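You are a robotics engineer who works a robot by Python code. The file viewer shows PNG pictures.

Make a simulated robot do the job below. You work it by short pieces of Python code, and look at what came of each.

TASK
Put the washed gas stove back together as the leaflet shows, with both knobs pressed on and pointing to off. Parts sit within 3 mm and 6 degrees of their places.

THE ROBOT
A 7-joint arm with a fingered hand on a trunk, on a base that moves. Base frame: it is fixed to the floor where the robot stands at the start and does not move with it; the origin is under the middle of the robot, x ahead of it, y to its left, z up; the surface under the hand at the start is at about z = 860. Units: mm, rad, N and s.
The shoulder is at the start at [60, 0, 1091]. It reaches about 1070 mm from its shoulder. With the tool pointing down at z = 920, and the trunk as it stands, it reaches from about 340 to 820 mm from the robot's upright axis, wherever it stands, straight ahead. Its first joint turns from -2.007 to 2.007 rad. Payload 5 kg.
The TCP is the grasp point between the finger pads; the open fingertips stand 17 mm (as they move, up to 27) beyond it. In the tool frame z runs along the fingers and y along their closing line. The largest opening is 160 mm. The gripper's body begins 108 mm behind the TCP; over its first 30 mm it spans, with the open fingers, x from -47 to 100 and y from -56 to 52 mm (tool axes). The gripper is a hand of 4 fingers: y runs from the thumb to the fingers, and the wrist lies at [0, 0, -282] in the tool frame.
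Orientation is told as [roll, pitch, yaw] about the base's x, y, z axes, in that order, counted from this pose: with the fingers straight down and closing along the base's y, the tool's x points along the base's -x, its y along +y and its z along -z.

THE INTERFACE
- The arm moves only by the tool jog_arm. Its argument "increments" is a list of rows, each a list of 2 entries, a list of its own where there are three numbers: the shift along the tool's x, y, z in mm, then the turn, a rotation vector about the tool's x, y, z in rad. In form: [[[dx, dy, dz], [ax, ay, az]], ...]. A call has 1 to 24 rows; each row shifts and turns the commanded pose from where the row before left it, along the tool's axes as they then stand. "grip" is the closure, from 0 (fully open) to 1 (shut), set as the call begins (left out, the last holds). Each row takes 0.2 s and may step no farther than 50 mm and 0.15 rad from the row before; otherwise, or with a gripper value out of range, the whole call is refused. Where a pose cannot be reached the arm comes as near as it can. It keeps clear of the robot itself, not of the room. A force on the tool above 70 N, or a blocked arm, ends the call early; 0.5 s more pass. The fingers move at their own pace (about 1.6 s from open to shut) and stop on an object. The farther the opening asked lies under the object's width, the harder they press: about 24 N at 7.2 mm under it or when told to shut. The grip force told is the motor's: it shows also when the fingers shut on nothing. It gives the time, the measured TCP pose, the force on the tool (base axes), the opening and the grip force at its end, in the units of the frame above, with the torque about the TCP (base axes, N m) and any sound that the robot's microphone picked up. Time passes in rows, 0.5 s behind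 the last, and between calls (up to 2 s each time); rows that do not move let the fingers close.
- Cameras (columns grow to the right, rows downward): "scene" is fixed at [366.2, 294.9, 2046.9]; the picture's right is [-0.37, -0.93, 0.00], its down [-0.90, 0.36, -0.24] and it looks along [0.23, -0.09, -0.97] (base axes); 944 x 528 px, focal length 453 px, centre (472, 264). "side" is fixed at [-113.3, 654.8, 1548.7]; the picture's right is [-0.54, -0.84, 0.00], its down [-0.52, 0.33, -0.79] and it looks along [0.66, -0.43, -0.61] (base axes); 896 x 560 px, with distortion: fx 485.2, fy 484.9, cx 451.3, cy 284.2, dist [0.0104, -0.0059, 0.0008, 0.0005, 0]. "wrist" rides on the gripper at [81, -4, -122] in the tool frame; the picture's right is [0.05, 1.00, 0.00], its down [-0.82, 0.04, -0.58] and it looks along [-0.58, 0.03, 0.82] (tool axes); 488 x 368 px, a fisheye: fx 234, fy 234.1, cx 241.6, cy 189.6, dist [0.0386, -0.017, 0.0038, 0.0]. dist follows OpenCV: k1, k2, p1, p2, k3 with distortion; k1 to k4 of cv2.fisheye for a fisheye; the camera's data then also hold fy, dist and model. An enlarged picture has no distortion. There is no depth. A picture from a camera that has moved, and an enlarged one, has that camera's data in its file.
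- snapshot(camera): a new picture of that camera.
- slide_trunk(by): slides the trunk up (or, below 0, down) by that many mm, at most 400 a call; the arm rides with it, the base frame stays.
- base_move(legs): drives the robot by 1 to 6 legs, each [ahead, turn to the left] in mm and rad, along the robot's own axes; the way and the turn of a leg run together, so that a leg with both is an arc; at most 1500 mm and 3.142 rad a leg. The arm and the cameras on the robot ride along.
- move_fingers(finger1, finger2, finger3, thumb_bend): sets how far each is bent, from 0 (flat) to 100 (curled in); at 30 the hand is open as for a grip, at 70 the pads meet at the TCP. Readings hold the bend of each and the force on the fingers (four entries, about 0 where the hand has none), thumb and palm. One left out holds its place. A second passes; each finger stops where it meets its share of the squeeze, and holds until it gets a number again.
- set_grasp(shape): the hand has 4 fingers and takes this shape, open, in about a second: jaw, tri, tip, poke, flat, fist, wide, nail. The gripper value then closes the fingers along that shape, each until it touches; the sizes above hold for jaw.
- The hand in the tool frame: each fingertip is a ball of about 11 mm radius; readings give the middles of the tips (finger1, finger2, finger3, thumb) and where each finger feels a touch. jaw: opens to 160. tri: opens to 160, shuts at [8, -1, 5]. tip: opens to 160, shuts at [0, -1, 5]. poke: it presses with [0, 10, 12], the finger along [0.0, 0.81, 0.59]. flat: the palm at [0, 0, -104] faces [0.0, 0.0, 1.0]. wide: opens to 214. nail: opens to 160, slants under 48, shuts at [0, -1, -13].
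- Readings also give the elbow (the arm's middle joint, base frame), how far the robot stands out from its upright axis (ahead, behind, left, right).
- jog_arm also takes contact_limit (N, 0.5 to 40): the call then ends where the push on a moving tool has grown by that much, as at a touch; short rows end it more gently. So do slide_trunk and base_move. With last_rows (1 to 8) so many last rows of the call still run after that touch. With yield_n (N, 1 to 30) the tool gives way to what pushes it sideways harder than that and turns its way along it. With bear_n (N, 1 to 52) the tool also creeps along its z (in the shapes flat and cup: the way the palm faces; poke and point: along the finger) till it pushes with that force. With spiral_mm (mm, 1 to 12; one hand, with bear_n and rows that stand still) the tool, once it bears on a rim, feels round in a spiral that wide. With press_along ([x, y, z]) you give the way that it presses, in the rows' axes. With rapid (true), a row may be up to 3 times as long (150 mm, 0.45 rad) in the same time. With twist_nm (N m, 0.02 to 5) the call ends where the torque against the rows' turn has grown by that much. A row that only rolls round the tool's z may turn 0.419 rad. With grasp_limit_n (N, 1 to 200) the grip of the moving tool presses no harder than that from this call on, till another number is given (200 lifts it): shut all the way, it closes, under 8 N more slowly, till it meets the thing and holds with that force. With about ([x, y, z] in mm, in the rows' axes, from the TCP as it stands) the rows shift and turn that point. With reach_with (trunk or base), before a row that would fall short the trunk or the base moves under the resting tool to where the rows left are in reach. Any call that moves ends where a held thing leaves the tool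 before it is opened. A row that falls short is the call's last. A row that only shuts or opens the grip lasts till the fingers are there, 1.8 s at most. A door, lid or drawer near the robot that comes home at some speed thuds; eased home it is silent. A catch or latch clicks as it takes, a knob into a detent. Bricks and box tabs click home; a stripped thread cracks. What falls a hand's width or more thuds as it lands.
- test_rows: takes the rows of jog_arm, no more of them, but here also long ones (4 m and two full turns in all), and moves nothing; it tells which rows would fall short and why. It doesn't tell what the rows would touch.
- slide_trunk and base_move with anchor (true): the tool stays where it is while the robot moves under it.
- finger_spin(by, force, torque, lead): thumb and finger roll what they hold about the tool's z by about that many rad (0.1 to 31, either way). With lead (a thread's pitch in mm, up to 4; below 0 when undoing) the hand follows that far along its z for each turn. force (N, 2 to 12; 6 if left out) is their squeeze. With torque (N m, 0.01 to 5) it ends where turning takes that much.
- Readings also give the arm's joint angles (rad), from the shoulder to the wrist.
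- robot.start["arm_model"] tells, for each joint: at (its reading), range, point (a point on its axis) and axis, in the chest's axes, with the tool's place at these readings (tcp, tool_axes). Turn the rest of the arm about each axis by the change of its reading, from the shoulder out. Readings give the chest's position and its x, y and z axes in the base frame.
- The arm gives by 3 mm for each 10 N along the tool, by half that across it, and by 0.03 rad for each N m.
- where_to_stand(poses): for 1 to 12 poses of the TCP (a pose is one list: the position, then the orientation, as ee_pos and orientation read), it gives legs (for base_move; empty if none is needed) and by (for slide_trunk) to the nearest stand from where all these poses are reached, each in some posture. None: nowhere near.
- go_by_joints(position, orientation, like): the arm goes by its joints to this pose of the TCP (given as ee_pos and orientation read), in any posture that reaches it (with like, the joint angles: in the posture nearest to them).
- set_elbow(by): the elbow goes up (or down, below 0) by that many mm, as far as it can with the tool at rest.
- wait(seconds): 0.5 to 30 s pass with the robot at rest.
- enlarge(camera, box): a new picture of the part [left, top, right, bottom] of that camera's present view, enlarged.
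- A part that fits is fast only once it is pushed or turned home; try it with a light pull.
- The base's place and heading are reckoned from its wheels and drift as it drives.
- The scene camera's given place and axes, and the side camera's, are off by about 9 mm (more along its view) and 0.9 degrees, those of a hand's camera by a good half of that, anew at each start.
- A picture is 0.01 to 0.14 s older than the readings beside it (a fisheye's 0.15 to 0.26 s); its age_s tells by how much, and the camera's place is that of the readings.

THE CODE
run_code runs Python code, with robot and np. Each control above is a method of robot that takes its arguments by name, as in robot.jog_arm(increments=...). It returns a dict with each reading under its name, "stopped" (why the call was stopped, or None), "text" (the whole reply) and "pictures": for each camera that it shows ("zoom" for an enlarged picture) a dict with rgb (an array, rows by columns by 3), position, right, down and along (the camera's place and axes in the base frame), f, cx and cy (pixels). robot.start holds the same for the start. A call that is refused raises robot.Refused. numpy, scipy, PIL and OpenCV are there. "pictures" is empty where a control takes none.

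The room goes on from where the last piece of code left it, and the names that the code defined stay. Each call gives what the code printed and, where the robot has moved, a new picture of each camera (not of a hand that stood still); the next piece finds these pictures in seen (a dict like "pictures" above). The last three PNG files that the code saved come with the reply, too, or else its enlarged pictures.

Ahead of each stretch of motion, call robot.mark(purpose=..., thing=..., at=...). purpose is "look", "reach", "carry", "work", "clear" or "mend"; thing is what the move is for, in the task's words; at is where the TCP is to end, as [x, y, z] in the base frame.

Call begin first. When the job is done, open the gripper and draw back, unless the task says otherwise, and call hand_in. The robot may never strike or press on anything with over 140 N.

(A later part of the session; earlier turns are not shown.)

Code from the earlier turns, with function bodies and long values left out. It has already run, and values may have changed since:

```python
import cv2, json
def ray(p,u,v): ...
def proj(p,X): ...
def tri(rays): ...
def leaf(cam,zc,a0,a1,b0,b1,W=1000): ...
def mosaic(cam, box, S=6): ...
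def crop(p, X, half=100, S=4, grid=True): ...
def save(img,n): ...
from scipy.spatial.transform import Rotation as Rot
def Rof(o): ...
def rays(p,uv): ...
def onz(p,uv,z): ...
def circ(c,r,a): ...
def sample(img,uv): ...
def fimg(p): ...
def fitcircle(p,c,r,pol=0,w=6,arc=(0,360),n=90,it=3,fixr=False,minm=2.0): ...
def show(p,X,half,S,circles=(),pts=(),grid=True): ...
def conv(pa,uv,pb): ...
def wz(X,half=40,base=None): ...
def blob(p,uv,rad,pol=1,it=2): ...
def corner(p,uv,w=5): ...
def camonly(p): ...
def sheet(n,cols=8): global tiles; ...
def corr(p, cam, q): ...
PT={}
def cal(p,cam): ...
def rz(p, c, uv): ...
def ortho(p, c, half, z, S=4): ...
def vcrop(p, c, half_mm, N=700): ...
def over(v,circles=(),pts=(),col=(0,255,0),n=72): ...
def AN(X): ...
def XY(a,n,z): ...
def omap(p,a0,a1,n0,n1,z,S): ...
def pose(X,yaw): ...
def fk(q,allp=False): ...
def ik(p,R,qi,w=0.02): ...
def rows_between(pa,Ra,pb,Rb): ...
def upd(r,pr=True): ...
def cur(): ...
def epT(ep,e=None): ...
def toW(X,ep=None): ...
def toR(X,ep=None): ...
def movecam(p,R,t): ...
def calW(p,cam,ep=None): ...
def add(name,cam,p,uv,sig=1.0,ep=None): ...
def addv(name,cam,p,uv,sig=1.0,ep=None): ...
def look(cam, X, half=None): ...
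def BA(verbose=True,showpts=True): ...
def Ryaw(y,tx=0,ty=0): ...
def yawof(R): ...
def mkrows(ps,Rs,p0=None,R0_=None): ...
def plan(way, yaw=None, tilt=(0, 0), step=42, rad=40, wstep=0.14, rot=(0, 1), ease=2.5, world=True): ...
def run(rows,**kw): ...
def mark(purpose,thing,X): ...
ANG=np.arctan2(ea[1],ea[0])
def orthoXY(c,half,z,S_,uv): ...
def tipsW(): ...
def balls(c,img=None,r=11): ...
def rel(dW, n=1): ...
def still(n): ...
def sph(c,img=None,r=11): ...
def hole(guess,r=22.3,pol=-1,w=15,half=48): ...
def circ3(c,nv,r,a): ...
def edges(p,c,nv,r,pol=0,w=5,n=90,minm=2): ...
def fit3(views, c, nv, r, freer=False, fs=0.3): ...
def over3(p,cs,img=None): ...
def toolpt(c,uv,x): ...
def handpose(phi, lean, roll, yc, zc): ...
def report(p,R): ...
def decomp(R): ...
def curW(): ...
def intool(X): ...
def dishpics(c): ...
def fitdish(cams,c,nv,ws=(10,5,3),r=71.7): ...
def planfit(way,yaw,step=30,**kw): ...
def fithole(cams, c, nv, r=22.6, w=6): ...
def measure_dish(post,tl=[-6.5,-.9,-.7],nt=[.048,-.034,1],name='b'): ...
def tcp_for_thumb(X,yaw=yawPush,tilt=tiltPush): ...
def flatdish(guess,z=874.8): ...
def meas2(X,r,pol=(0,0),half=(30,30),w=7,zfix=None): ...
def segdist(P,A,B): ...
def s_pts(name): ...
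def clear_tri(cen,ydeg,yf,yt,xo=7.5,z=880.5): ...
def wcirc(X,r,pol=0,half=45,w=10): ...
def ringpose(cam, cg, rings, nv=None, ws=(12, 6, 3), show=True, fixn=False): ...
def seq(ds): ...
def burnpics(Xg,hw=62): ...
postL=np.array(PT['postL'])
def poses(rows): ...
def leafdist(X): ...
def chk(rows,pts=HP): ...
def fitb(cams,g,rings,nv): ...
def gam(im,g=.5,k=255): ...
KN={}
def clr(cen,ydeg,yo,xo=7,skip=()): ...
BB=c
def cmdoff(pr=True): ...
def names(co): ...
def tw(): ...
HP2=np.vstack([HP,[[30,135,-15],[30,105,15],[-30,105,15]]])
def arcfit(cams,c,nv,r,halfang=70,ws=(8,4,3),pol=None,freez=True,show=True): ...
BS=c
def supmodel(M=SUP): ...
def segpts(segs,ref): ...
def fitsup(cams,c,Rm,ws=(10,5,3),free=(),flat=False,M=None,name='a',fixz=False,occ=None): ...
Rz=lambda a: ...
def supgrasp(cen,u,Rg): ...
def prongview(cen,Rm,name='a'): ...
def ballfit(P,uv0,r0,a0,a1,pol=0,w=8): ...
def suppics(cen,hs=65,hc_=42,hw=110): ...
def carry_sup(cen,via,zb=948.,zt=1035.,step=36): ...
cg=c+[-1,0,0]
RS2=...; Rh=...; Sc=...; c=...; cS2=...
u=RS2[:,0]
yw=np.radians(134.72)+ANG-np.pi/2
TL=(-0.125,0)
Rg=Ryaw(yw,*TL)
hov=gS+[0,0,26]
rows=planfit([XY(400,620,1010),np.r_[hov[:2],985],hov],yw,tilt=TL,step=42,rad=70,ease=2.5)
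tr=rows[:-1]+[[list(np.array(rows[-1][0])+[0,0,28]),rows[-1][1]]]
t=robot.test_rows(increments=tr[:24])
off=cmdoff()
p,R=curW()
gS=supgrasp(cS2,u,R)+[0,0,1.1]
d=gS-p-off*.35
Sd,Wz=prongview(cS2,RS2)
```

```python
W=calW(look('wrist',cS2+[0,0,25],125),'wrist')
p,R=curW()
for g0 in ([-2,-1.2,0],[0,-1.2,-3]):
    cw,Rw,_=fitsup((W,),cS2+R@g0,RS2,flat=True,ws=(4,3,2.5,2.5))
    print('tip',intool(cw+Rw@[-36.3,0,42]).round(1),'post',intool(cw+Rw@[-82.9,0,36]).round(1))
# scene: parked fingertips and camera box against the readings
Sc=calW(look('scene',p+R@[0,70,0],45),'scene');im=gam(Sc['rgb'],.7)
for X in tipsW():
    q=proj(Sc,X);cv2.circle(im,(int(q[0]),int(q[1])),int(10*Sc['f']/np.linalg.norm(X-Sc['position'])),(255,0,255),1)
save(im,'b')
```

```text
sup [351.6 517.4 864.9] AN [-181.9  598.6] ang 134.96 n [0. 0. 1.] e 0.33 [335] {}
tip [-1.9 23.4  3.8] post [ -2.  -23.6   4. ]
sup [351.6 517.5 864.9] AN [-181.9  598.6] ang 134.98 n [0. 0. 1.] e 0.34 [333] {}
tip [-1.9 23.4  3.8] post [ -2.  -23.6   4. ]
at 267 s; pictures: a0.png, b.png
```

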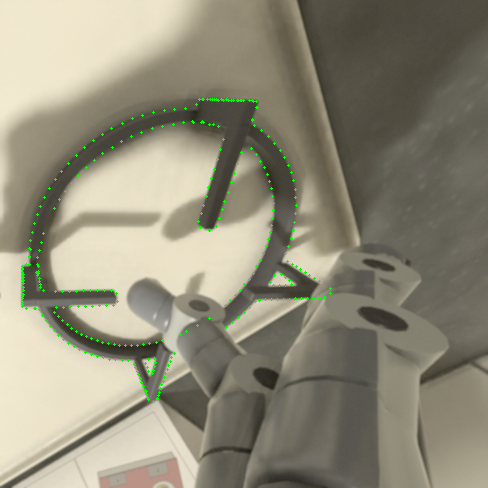

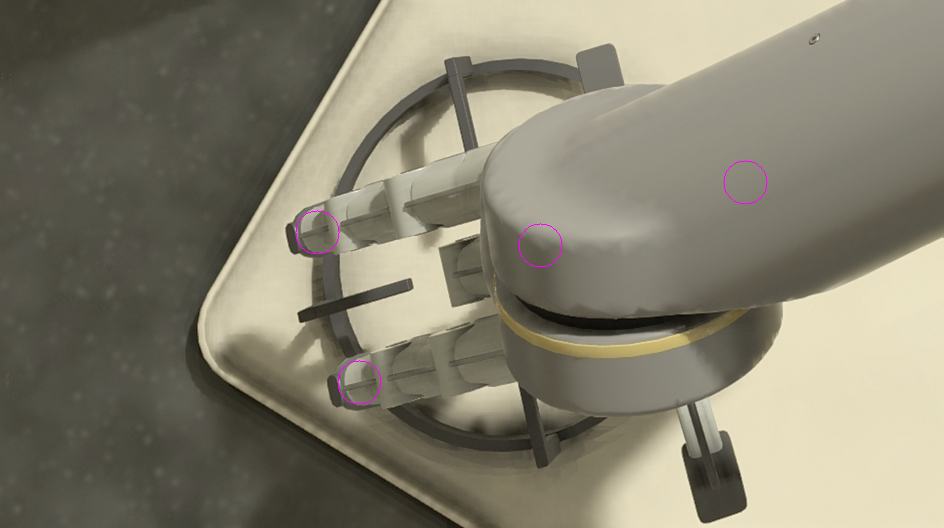

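```python
r=run(still(7),grip=0.85,grasp_limit_n=24);tw()
ff=r['finger forces']
if ff[1]>18 and ff[4]>18:
    p,R=curW();tS=R.T@(cS2-p);RtS=R.T@RS2
    mark('carry','pan support',np.r_[BB[:2],970]-58*u)
    r=run(seq([[0,0,1.5],[0,0,3.5],[0,0,5],[0,0,4],[0,0,2]]));tw()
    p,R=curW();cg=p+R@(tS+[0,-1.5,3])
    Sd,Sc,W=suppics(cg,72,45)
    c,Rh,_=fitsup((Sd,Sc),cg,R@Rot.from_rotvec([.025,0,0]).as_matrix()@RtS,ws=(14,10,6,4,3));print(tS.round(1),intool(c).round(1),Rot.from_matrix(R.T@Rh@RtS.T).as_rotvec().round(3))
    Sd,Wz=prongview(c,Rh,'b')
```

```text
stopped: None | pos [357.1, 468.8, 907.3] ori [0.121, 0.004, -0.12] F [0.1, 0.3, -0.4] T [-0.09, -0.01, -0.01] w 42.2 gf 24.0
  world [343.2 458.  907.3] aim err [-0.1  0.  -0.5] tips [[29.4, 96.1, 4.5], [-0.1, 31.4, 5.9], [-30.2, 95.5, 5.0], [-0.1, -32.4, 2.7]] ff [0.0, 21.9, 0.1, 0.0, 21.3, 0.0]
   mean force [-0.01, 0.88, 0.11]
   touch [None, [0.1, 25.3, 4.7], None, [-0.8, -23.9, 4.3]]
   joints allow a turn about the tool's z of [3.491, -2.967]
touchW [None, [345.9, 483.5, 905.7], None, [341.5, 434.8, 900.1]] tipsW [[324.4, 556.6, 914.6], [346.8, 489.7, 905.2], [383.6, 549.6, 913.7], [339.9, 426.3, 900.7]]
stopped: None | pos [357.1, 469.0, 924.5] ori [0.121, 0.001, -0.12] F [0.2, -0.6, -3.7] T [-0.17, 0.02, -0.03] w 42.2 gf 23.6
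  world [343.2 458.2 924.5] aim err [0.  0.2 1.2] tips [[29.4, 96.1, 4.5], [-0.1, 31.4, 5.9], [-30.2, 95.5, 5.0], [-0.1, -32.4, 2.7]] ff [0.1, 22.2, 0.0, 0.0, 22.1, 0.0]
   touch [None, [0.1, 25.5, 5.6], None, [0.1, -22.6, 5.2]]
   joints allow a turn about the tool's z of [3.491, -2.967]
touchW [None, [345.9, 484.0, 922.0], None, [340.8, 436.5, 916.6]] tipsW [[324.4, 556.8, 931.7], [346.8, 489.9, 922.4], [383.6, 549.8, 931.0], [339.9, 426.5, 917.9]]
sup [349.8 516.9 878.3] AN [-182.7  596.8] ang 134.69 n [-0.008  0.016  1.   ] e 0.25 [323, 285] {}
[ 0.2 55.5 50.2] [-0.2 53.1 53. ] [ 0.015 -0.007 -0.   ]
tip face [-0.  22.2  6.4] post face [  0.1 -24.7   6. ]
at 271 s; pictures: scene, wrist, side, a1.png, b0.png, b1.png
```

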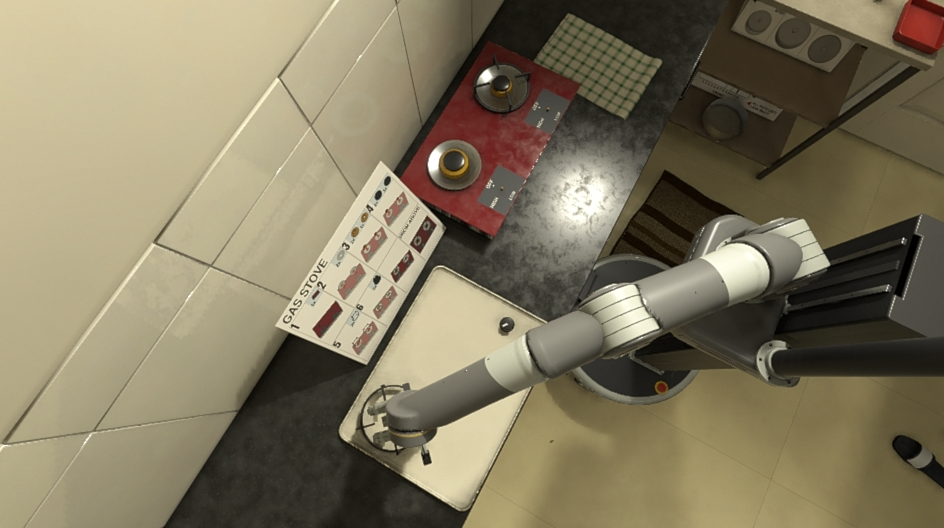

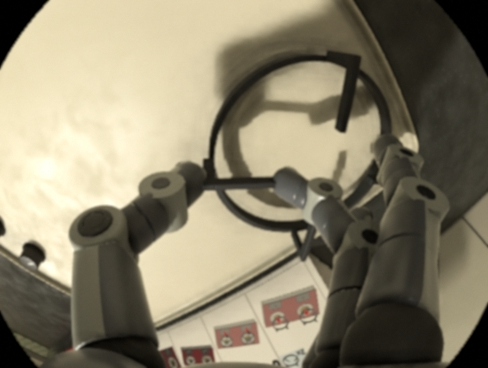

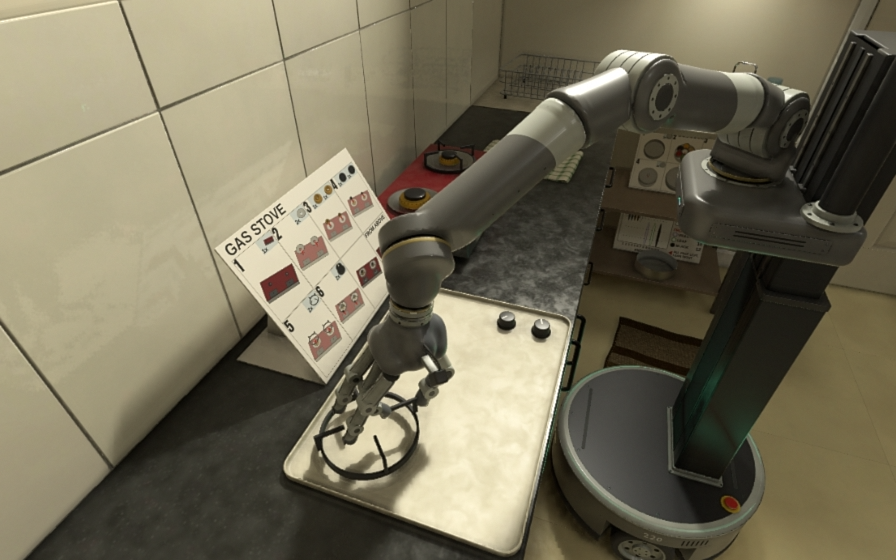

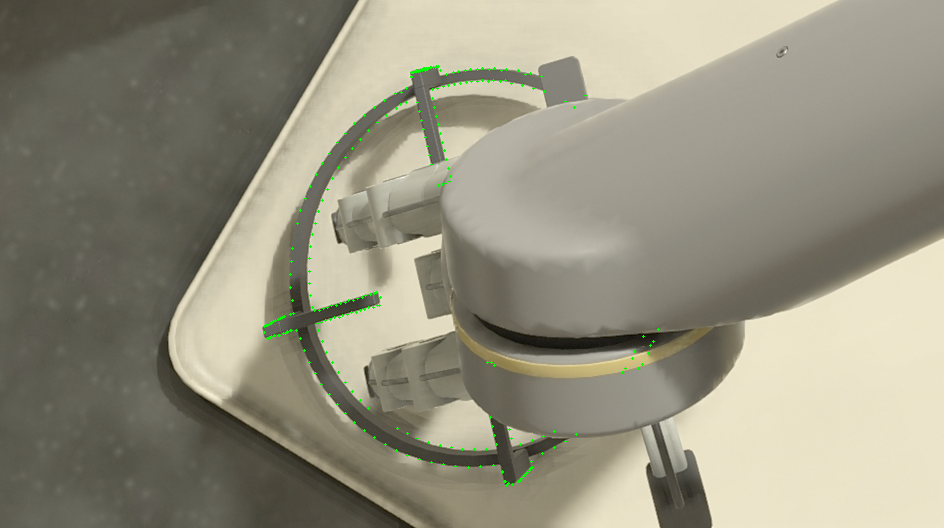

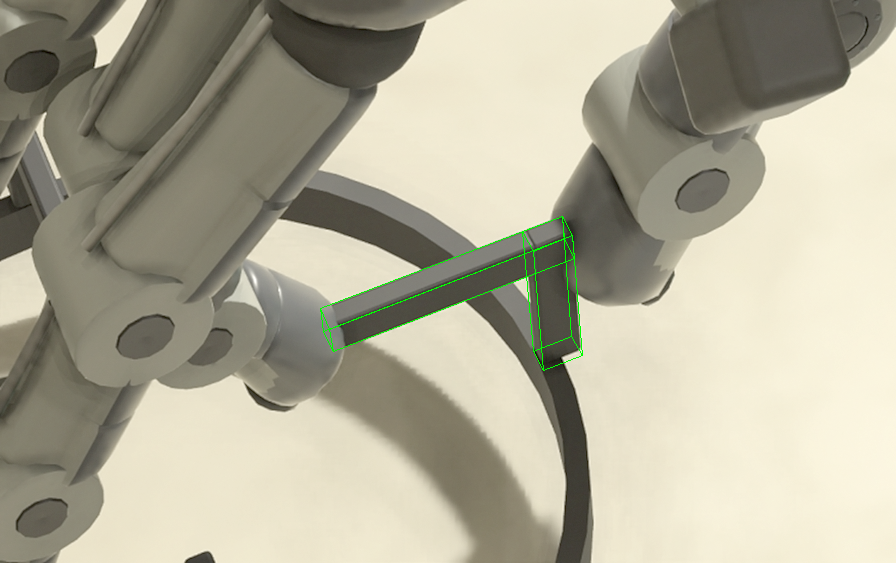

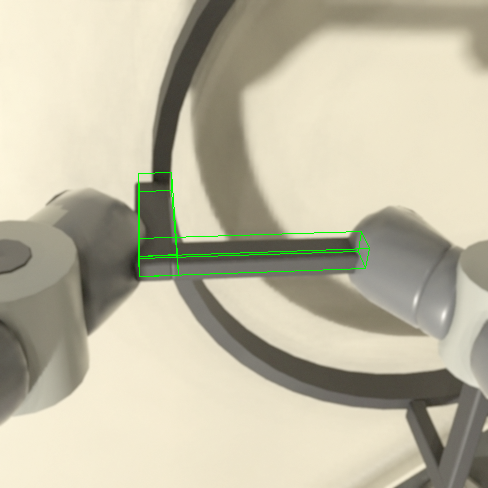

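```python
tS=intool(c);RtS=R.T@Rh
rows=carry_sup(BB,[(450,590)],zb=950.,zt=1035.)
if len(rows)<=24:
    r=run(rows);tw()
    p,R=curW();cg=p+R@tS
    Sd,Sc,W=suppics(cg,44,38)
    c,Rh,_=fitsup((Sd,Sc),cg,R@RtS,ws=(12,8,5,4,3));print(tS.round(1),intool(c).round(1),Rot.from_matrix(R.T@Rh@RtS.T).as_rotvec().round(3),c-BB,c-postL)
```

```text
-0.10945139244115508 (np.float64(-0.1363937512872245), np.float64(0.0109322075951116)) [891.8  71.9 995.3] [504. 739.]
rows 24 step 42.0
[([-183, 597], 887), ([-183, 597], 906), ([-181, 597], 933), ([-166, 598], 966), ([-130, 600], 983), ([-89, 602], 985), ([-48, 605], 985), ([-7, 607], 986), ([34, 610], 986), ([74, 612], 987), ([115, 615], 987), ([156, 617], 988), ([197, 620], 988), ([238, 622], 988), ([279, 624], 989), ([320, 627], 989), ([361, 631], 989), ([398, 649], 990), ([424, 680], 990), ([439, 718], 990), ([451, 753], 987), ([460, 776], 976), ([462, 781], 959), ([462, 781], 950)]
leaflet 65.2 wall 80.8
stopped: None | pos [902.5, 75.6, 993.1] ori [0.136, 0.01, -0.116] F [0.4, -0.6, -2.2] T [-0.14, 0.01, -0.01] w 42.0 gf 23.7
  world [893.1  71.1 993.1] aim err [ 1.3 -0.8 -2.2] tips [[29.4, 96.1, 4.5], [-0.1, 31.4, 5.9], [-30.2, 95.5, 5.0], [-0.1, -32.4, 2.7]] ff [0.0, 21.9, 0.0, 0.0, 21.6, 0.0]
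   touch [None, [-0.3, 25.0, 5.5], None, [0.3, -22.6, 4.9]]
   joints allow a turn about the tool's z of [5.585, -2.094]
touchW [None, [896.1, 96.5, 991.0], None, [890.5, 49.5, 985.2]] tipsW [[874.0, 169.5, 1002.0], [896.5, 102.8, 991.5], [933.2, 162.7, 1000.8], [889.8, 39.5, 986.0]]
sup [900.3 131.8 948.8] AN [462.7 783.4] ang 134.8 n [-0.013  0.01   1.   ] e 0.21 [283, 350] {}
[-0.2 53.1 53. ] [-1.2 54.5 52.2] [ 0.008 -0.013  0.   ] [ 2.27430245  0.42511719 -6.77938642] [2.37946218 1.19460877 1.96152736]
at 276 s; pictures: scene, wrist, side, a0.png, a1.png
```

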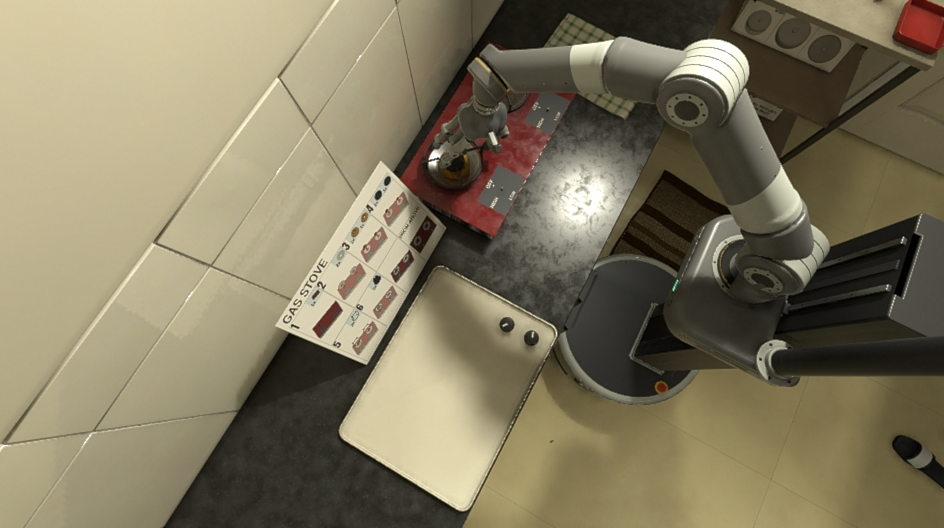

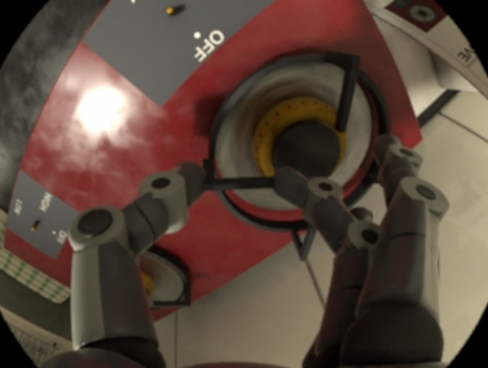

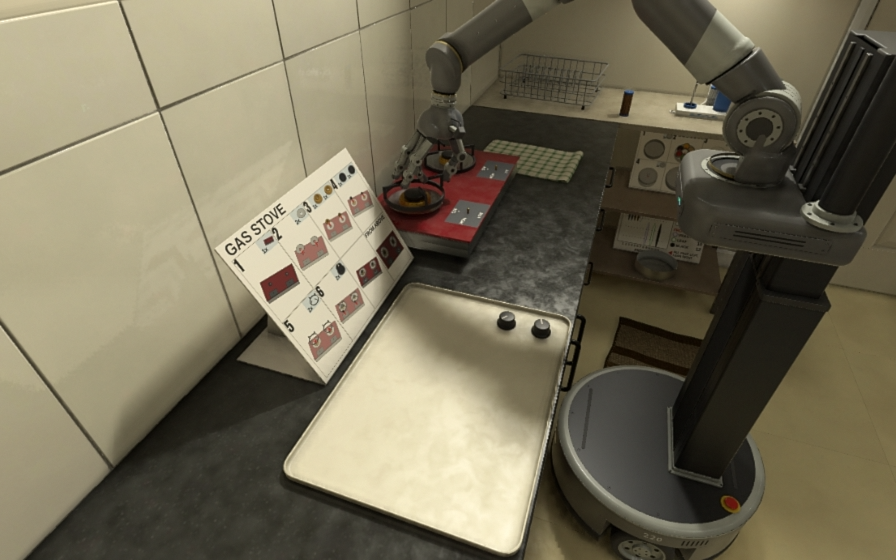

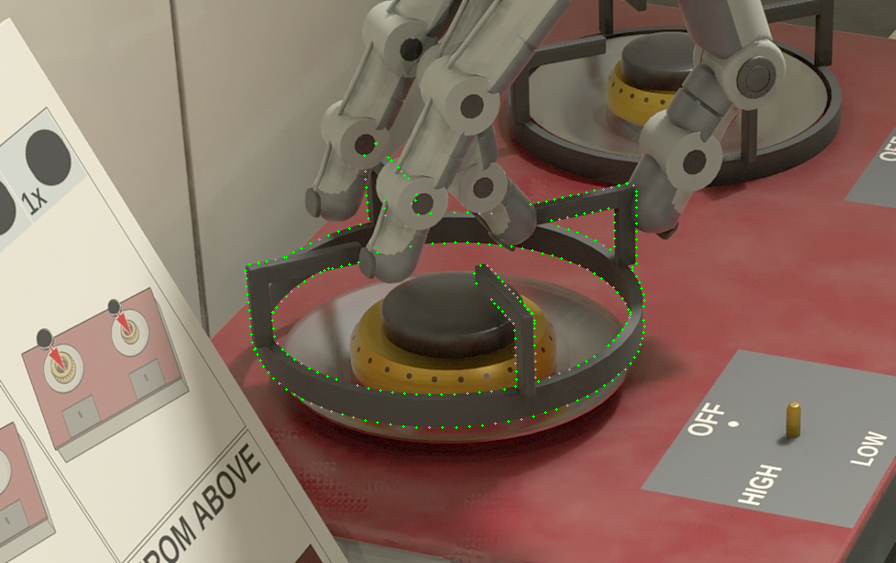

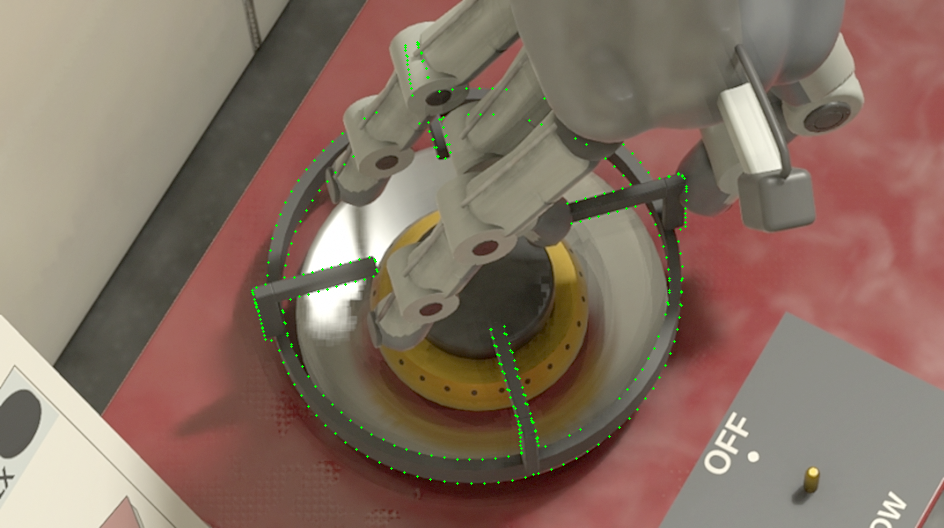

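```python
tS=intool(c);RtS=R.T@Rh
rows=seq([[-1.1,-.6,-2],[-.6,-.3,-3],[0,0,-3.5],[0,0,-3.5],[0,0,-3],[0,0,-3],[0,0,-2],[0,0,-1.5],[0,0,-1]])
r=run(rows,contact_limit=4);tw()
p,R=curW();cg=p+R@tS
Sd,Sc,W=suppics(cg,44,38)
c,Rh,_=fitsup((Sd,Sc),cg,R@RtS,ws=(8,5,4,3));print(c-BB,c-postL)
```

```text
stopped: stopped in row 9: the force on the tool changed by as much as was asked; the commanded pose now lies on the row's line, as far along as the tool got | pos [902.6, 75.1, 974.1] ori [0.138, 0.008, -0.115] F [-0.8, -0.1, -2.2] T [-0.17, 0.02, 0.0] w 42.0 gf 24.3
  world [893.2  70.6 974.1] aim err [1.8 0.4 3.5] tips [[29.4, 96.1, 4.5], [0.0, 30.8, 5.4], [-30.2, 95.5, 5.0], [-0.1, -32.4, 2.7]] ff [0.0, 23.9, 0.0, 0.0, 22.2, 0.1]
   touch [None, [-0.3, 25.1, 5.9], None, [-0.1, -22.9, 5.0]]
   joints allow a turn about the tool's z of [5.236, -2.269]
   stopped in row 9 the force on the tool changed by as much as was asked; the commanded pose now lies on the row's line, as far along as the tool got
touchW [None, [896.2, 96.1, 971.7], None, [891.0, 48.7, 966.0]] tipsW [[873.9, 168.9, 983.1], [896.4, 101.7, 973.0], [933.2, 162.3, 982.0], [890.0, 39.1, 967.0]]
sup [899.3 130.9 929.9] AN [462.8 782.1] ang 134.93 n [-0.011  0.005  1.   ] e 0.22 [266, 352] {}
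[  1.26805162  -0.45533697 -25.68956518] [  1.37321134   0.3141546  -16.94865139]
at 279 s; pictures: scene, wrist, side, a0.png, a1.png
```

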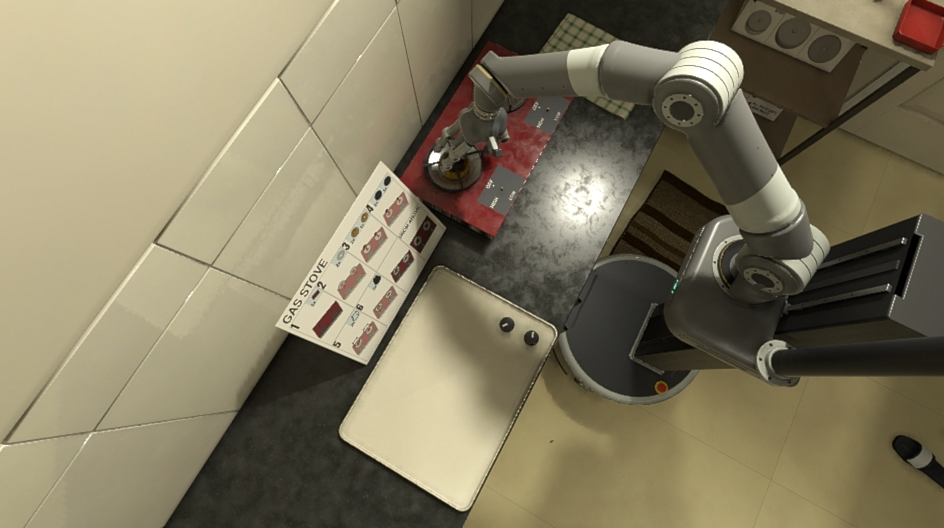

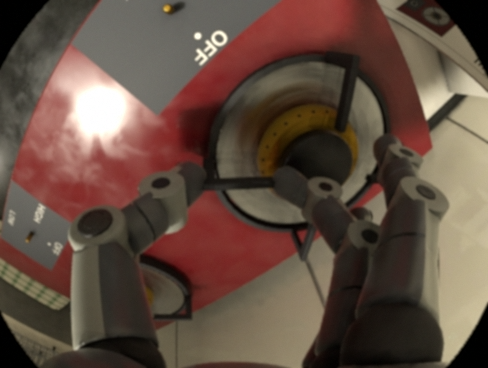

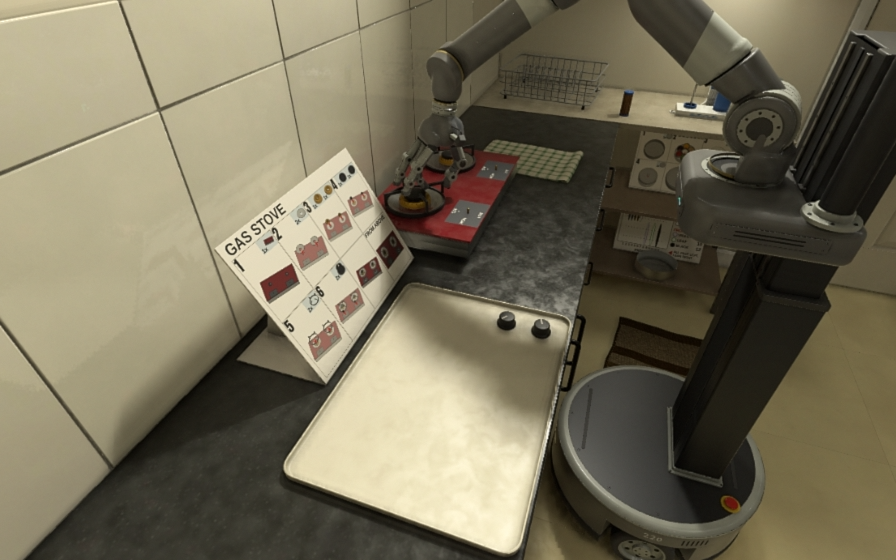

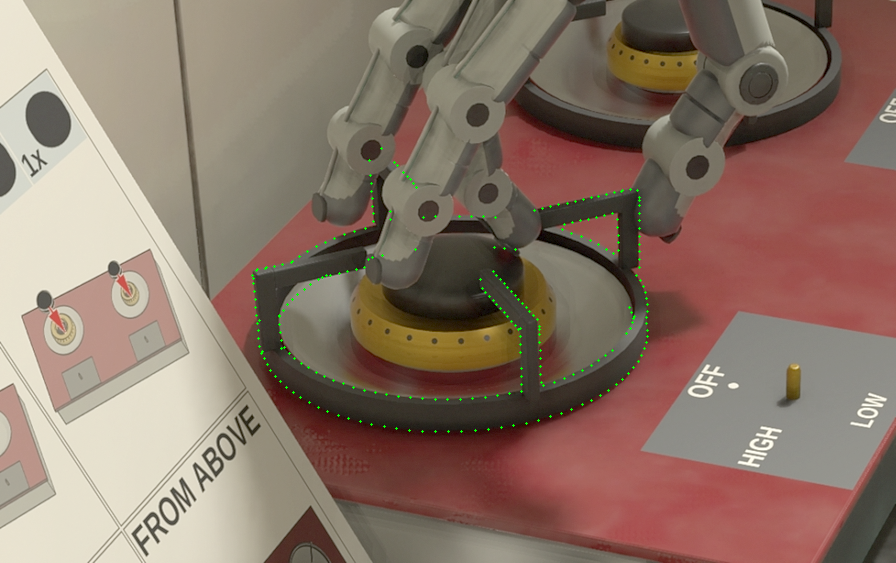

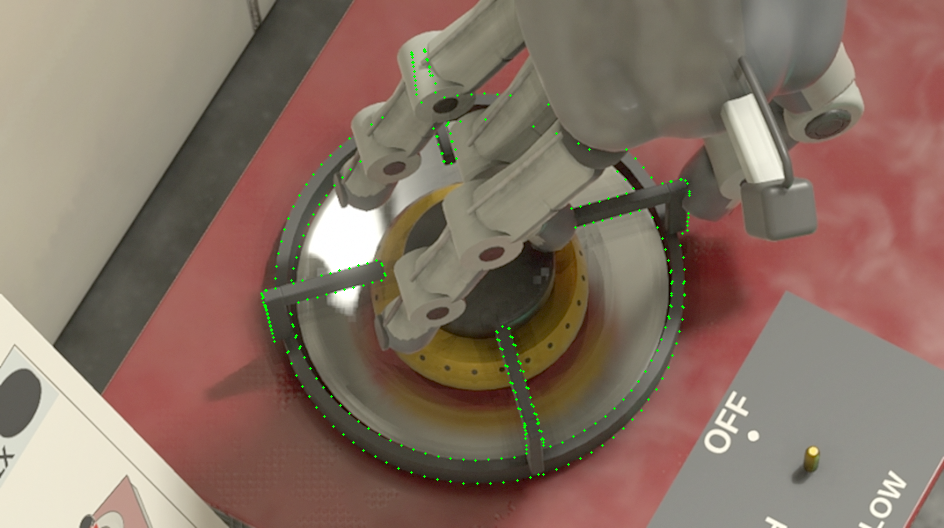

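```python
r=run(seq([[-1.3,-.3,-1.0]]));tw()
p,R=curW();cg=c+[-1,0,-1]
Sd,Sc,W=suppics(cg,44,38)
c,Rh,_=fitsup((Sd,Sc),cg,Rh,ws=(5,4,3),name=None);print(c-BB,c-postL)
if np.linalg.norm((c-(BB+postL)/2)[:2])<1.5:
    mark('clear','pan support',p+[0,0,45])
    r=run(seq([[0,0,0],[0,0,2],[0,0,6],[0,0,12],[0,0,14],[0,0,10]]),grip=0.665);tw()
    Sd,Sc,W=suppics(cg,44,38)
    c,Rh,_=fitsup((Sd,Sc),np.r_[c[:2],927.6],Rz(ANG+np.radians(134.9)),ws=(7,5,4,3));print(c-BB,c-postL)
```

```text
stopped: None | pos [900.5, 75.2, 974.5] ori [0.138, 0.009, -0.117] F [0.1, 0.1, 0.4] T [-0.11, -0.01, -0.01] w 42.5 gf 23.9
  world [891.1  70.7 974.5] aim err [-0.8  0.4  1.4] tips [[30.0, 94.9, 4.5], [0.0, 30.8, 5.4], [-30.2, 95.5, 5.0], [-0.1, -32.4, 2.7]] ff [0.0, 24.6, 0.0, 0.0, 22.2, 0.1]
   touch [None, [-0.4, 25.5, 6.8], None, [0.0, -22.9, 4.6]]
   joints allow a turn about the tool's z of [5.236, -2.269]
touchW [None, [894.3, 96.7, 971.3], None, [888.7, 48.8, 966.8]] tipsW [[871.3, 167.9, 983.4], [894.4, 101.8, 973.4], [931.3, 162.3, 982.4], [887.8, 39.1, 967.4]]
sup [898.1 130.5 929.6] AN [462.4 780.9] ang 134.92 n [-0.006  0.004  1.   ] e 0.23 [260, 353] {}
[  0.11809033  -0.92443397 -25.9225029 ] [  0.22325006  -0.15494239 -17.18158911]
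stopped: None | pos [899.7, 74.4, 1017.0] ori [0.142, 0.008, -0.115] F [0.2, -0.6, -0.6] T [0.0, 0.01, -0.02] w 53.2 gf 0.3
  world [ 890.3   69.9 1017. ] aim err [-0.8 -0.8 -1.5] tips [[29.6, 123.9, -13.7], [0.4, 36.3, 6.2], [-30.4, 123.5, -14.4], [-0.5, -39.0, 3.6]] ff [0.0, 0.0, 0.1, 0.1, 0.0, 0.1]
   joints allow a turn about the tool's z of [5.585, -2.094]
touchW [] tipsW [[873.6, 193.0, 1048.3], [893.7, 106.5, 1016.0], [933.2, 186.3, 1048.5], [886.8, 31.9, 1007.9]]
sup [897.4 130.  927.7] AN [462.3 780.1] ang 134.47 n [ 0.    -0.001  1.   ] e 0.21 [291, 355] {}
[ -0.57911228  -1.42447072 -27.8918049 ] [ -0.47395255  -0.65497915 -19.15089111]
at 282 s; pictures: scene, wrist, side, a0.png, a1.png
```

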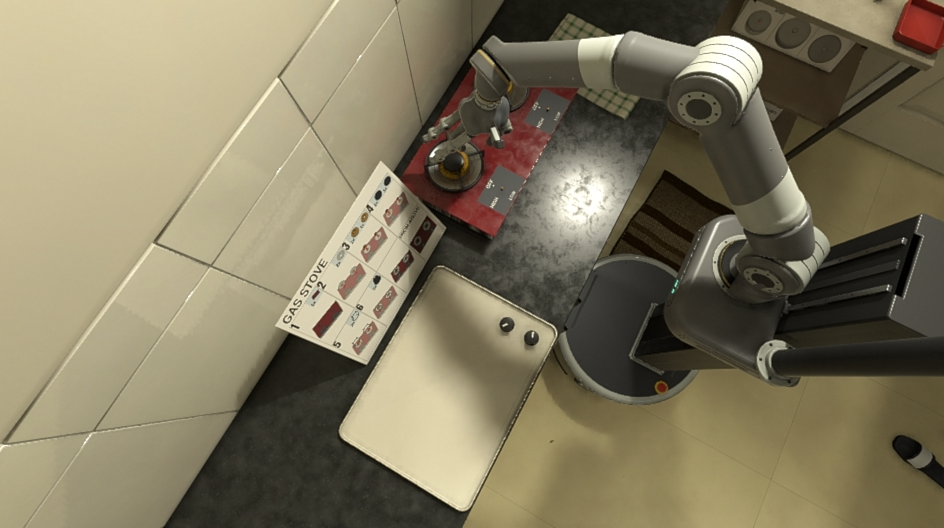

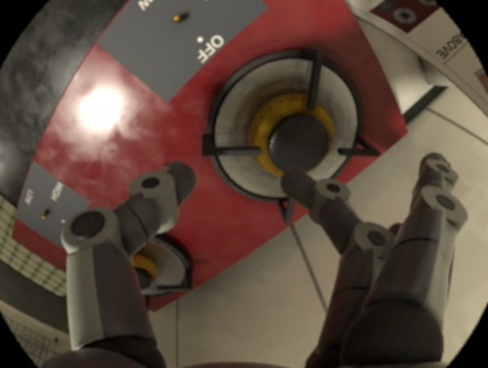

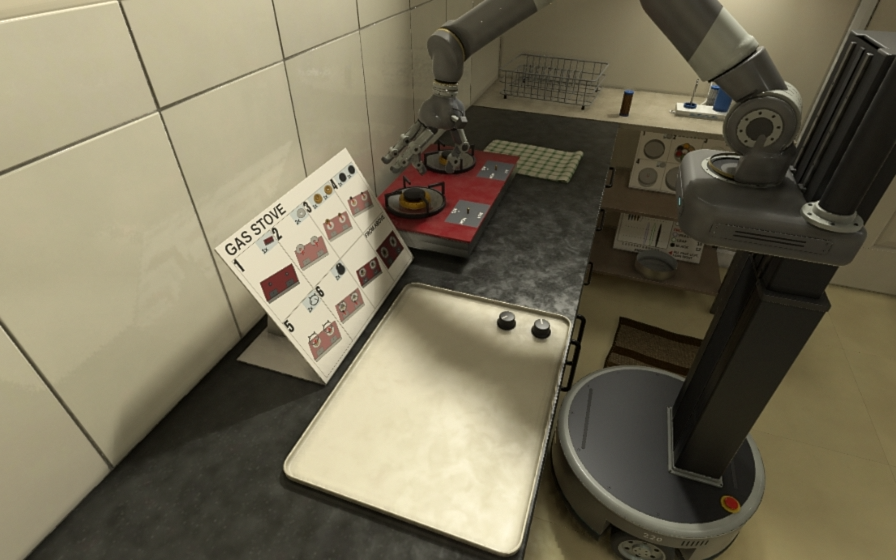

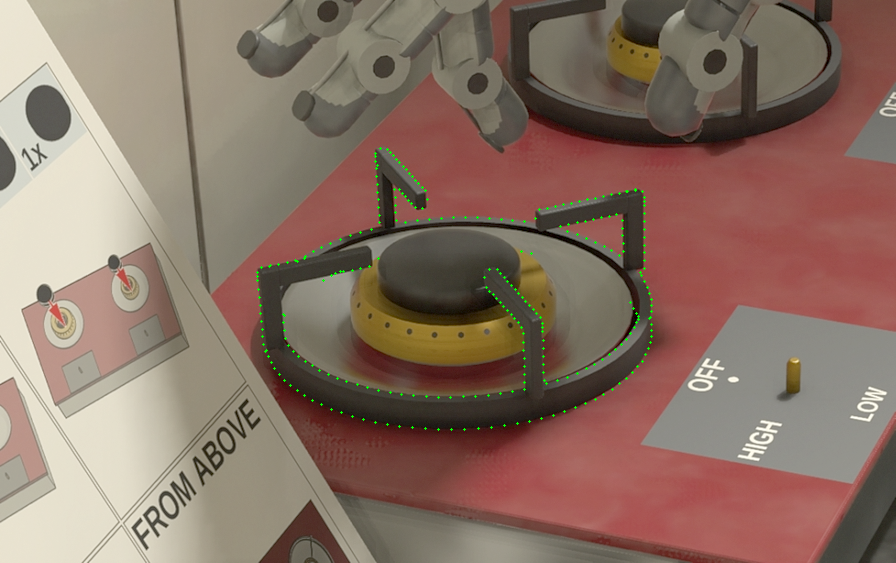

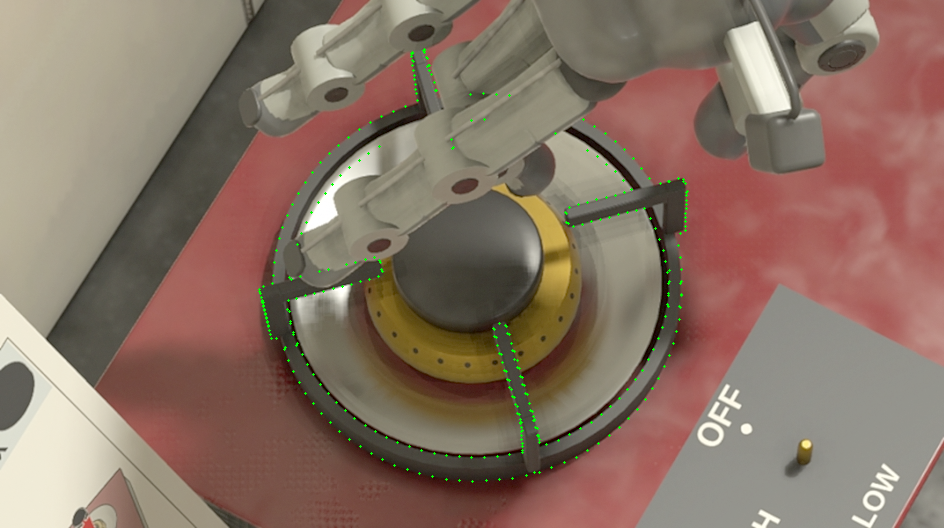

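```python
SUPL=(c.copy(),Rh.copy())
Sd=calW(look('side',BB,22),'side');Sc=calW(look('scene',BB,20),'scene');W=calW(look('wrist',BB,45),'wrist')
for i,cam in enumerate((Sd,Sc,W)): save(over3({**cam,'rgb':gam(cam['rgb'],.6)},[(BB-[0,0,4],[0,0,1],28.7),(BB-[0,0,5],[0,0,1],38)]),'a%d'%i)
```

```text
at 282 s; pictures: a0.png, a1.png, a2.png
```

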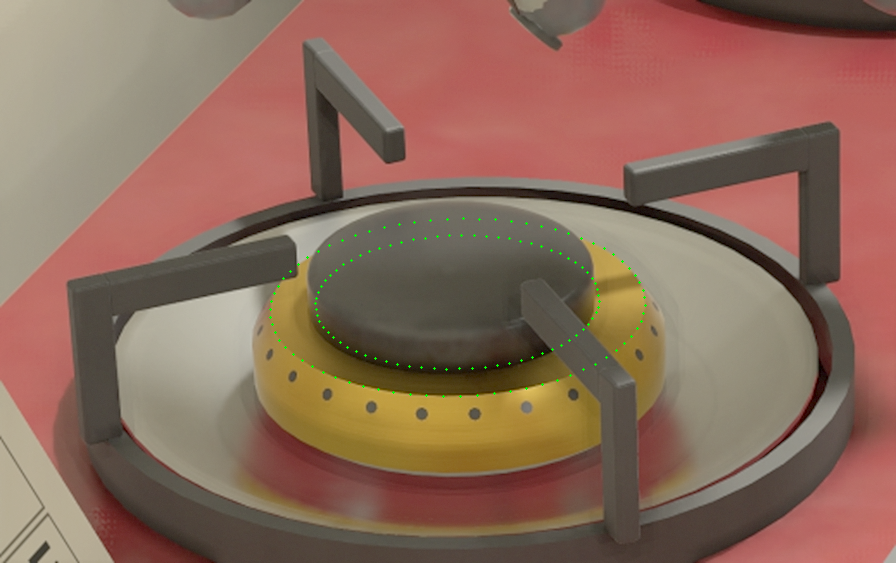

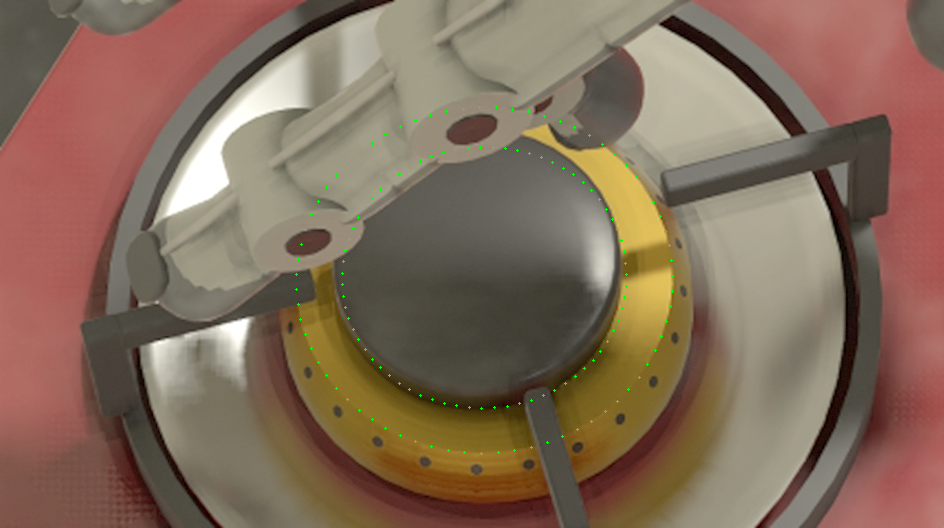

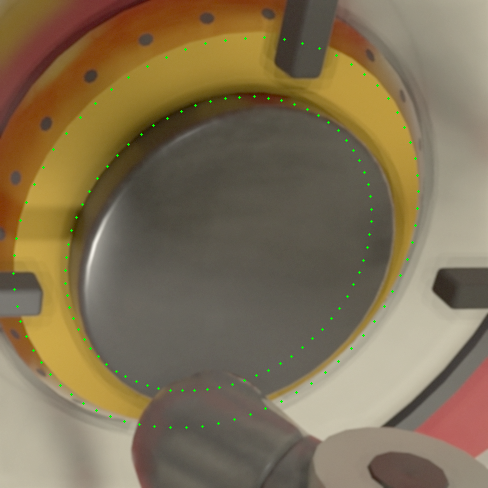

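```python
stL=np.array(PT['stemL']);stR=np.array(PT['stemR']);print(stL,stR,PT['dotL'],PT['dotR'],AN(stL),AN(stR),AN(PT['dotL']),AN(PT['dotR']))
def crop(P,n=420):
    im=gam(P['rgb'],.7);h,w=im.shape[:2];return cv2.resize(im[h//2-min(h,w)//2:h//2+min(h,w)//2,w//2-min(h,w)//2:w//2+min(h,w)//2],(n,n))
ims=[crop(look('wrist',stL-[0,0,6],18)),crop(look('side',stL-[0,0,6],8)),crop(look('scene',stL-[0,0,6],8))]
ims2=[crop(look('wrist',stR-[0,0,6],14)),crop(look('side',stR-[0,0,6],7)),crop(look('scene',stR-[0,0,6],7))]
save(np.vstack([np.hstack(ims),np.hstack(ims2)]),'a')
ks=[]
for k in ('k1','k2'):
    X=np.r_[KN[k][:2],876];ks.append((calW(look('side',X,16),'side'),calW(look('scene',X,12),'scene')))
save(np.vstack([np.hstack([crop(P,480) for P in kk]) for kk in ks]),'b')
```

```text
[784.6805859   39.90870725 940.89404507] [ 953.05521786 -171.14957609  940.88094901] [804.33575015  55.77533371 927.6485    ] [ 972.67636317 -155.24618597  927.62515749] [461.64246957 635.76926403] [731.63029671 634.28978758] [461.63513555 661.02941573] [731.57298924 659.5465466 ]
at 282 s; pictures: a.png, b.png
```

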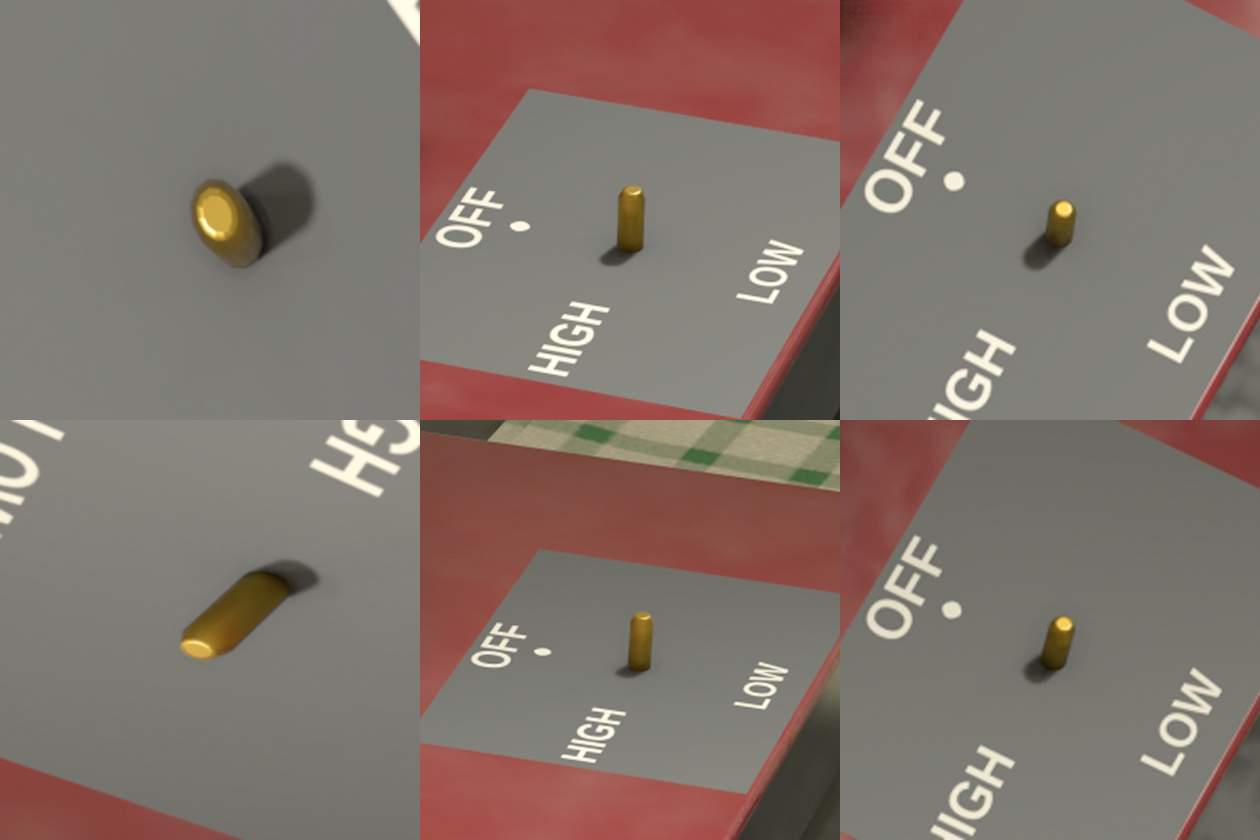

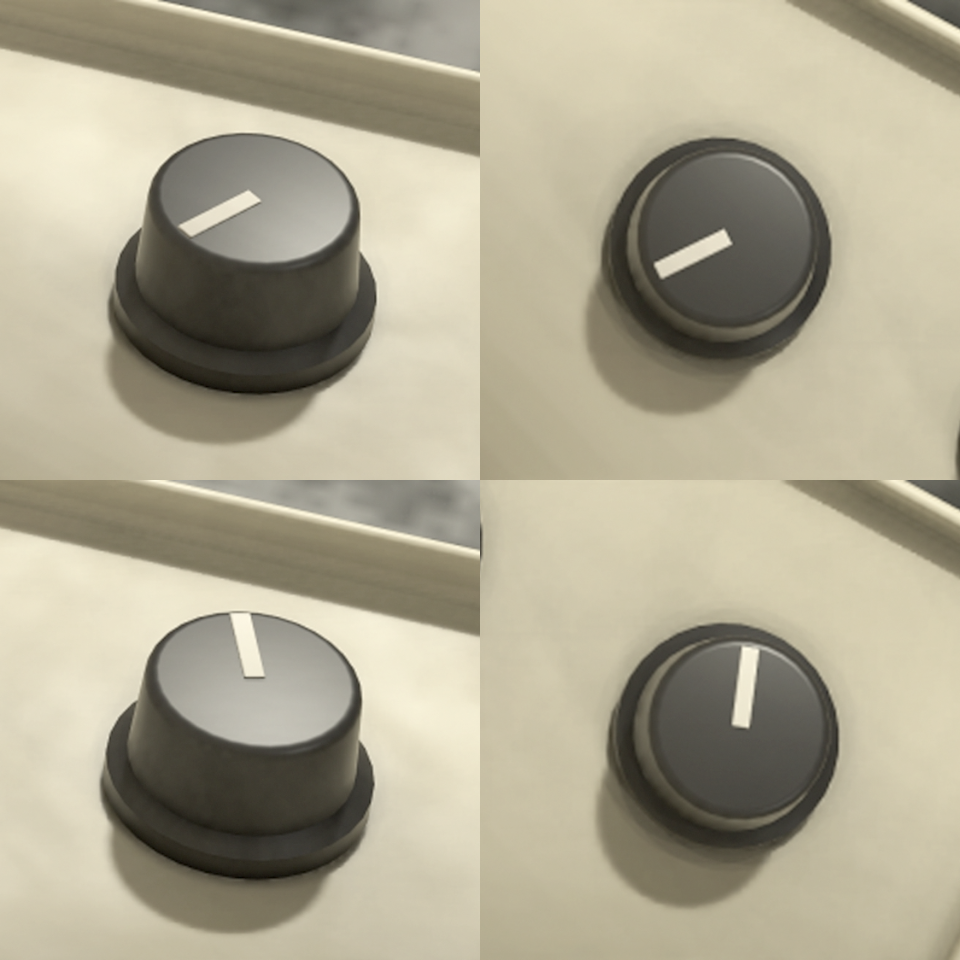

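```python
from scipy import ndimage as ndi
def markfit(P,cen,nv=np.array([0,0,1.]),rad=17):
    # white bar on the knob's top; cen: guess of top centre (its plane is used)
    img=P['rgb'].astype(float).min(2);H_,W_=img.shape
    m=np.zeros((H_,W_),np.uint8);cv2.fillConvexPoly(m,np.round(proj(P,circ3(cen,nv,rad,np.linspace(0,6.28,40)))).astype(np.int32),1)
    m2=np.zeros((H_,W_),np.uint8);cv2.fillConvexPoly(m2,np.round(proj(P,circ3(cen,nv,11,np.linspace(0,6.28,40)))).astype(np.int32),1)
    hi=np.percentile(img[m2>0],97);lo=np.median(img[m2>0]);b=(img>(hi+lo)/2+.1*(hi-lo))&(m>0)
    lab,n=ndi.label(b);k=np.argmax([((lab==i)&(m2>0)).sum() for i in range(1,n+1)])+1
    v,u_=np.nonzero(lab==k);o,d=rays(P,np.stack([u_,v],1).astype(float));X=o+d*(((cen-o)@nv)/(d@nv))[:,None]
    mu=X.mean(0);w,V=np.linalg.eigh(np.cov((X-mu).T));ax=V[:,2]
    if ax@(mu-cen)<0: ax=-ax
    return mu,ax,np.sqrt(12*w[2]),np.sqrt(12*w[1])
def angAN(v): return np.degrees(np.arctan2(v[1],v[0])-ANG)%360
KT={}
for k,(a_,b_) in zip(('k1','k2'),ks):
    g=np.r_[KN[k][:2],885.8]
    ma=markfit(a_,g,rad=15);mb=markfit(b_,g,rad=15)
    X,e=tri([ray(a_,*proj(a_,ma[0])),ray(b_,*proj(b_,mb[0]))]);g[2]=X[2]
    ma=markfit(a_,g,rad=15.5);mb=markfit(b_,g,rad=15.5)
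    print(k,X.round(2),e,angAN(ma[1]).round(1),angAN(mb[1]).round(1),np.round(ma[2:],2),np.round(mb[2:],2),'mark centre from skirt centre',np.linalg.norm((X-KN[k])[:2]).round(2),angAN(X-KN[k]).round(1))
    KT[k]=(X,mb[1],g)
    save(np.hstack([crop({'rgb':over3(P,[(np.r_[g[:2],g[2]-22],[0,0,1],20),(np.r_[g[:2],g[2]-18],[0,0,1],20),(np.r_[g[:2],g[2]-18],[0,0,1],17),(g,[0,0,1],15)])},528) for P in (a_,b_)]),k)
```

```text
k1 [453.73 170.03 885.94] [0.036415814503471415, 0.03641581450348248] 144.7 144.7 [13.76  2.79] [13.86  2.88] mark centre from skirt centre 6.79 143.7
k2 [403.98 114.38 885.71] [0.02123326206871497, 0.02123326206877156] 19.8 19.4 [13.71  2.77] [14.19  2.96] mark centre from skirt centre 7.42 19.0
at 282 s; pictures: k1.png, k2.png
```

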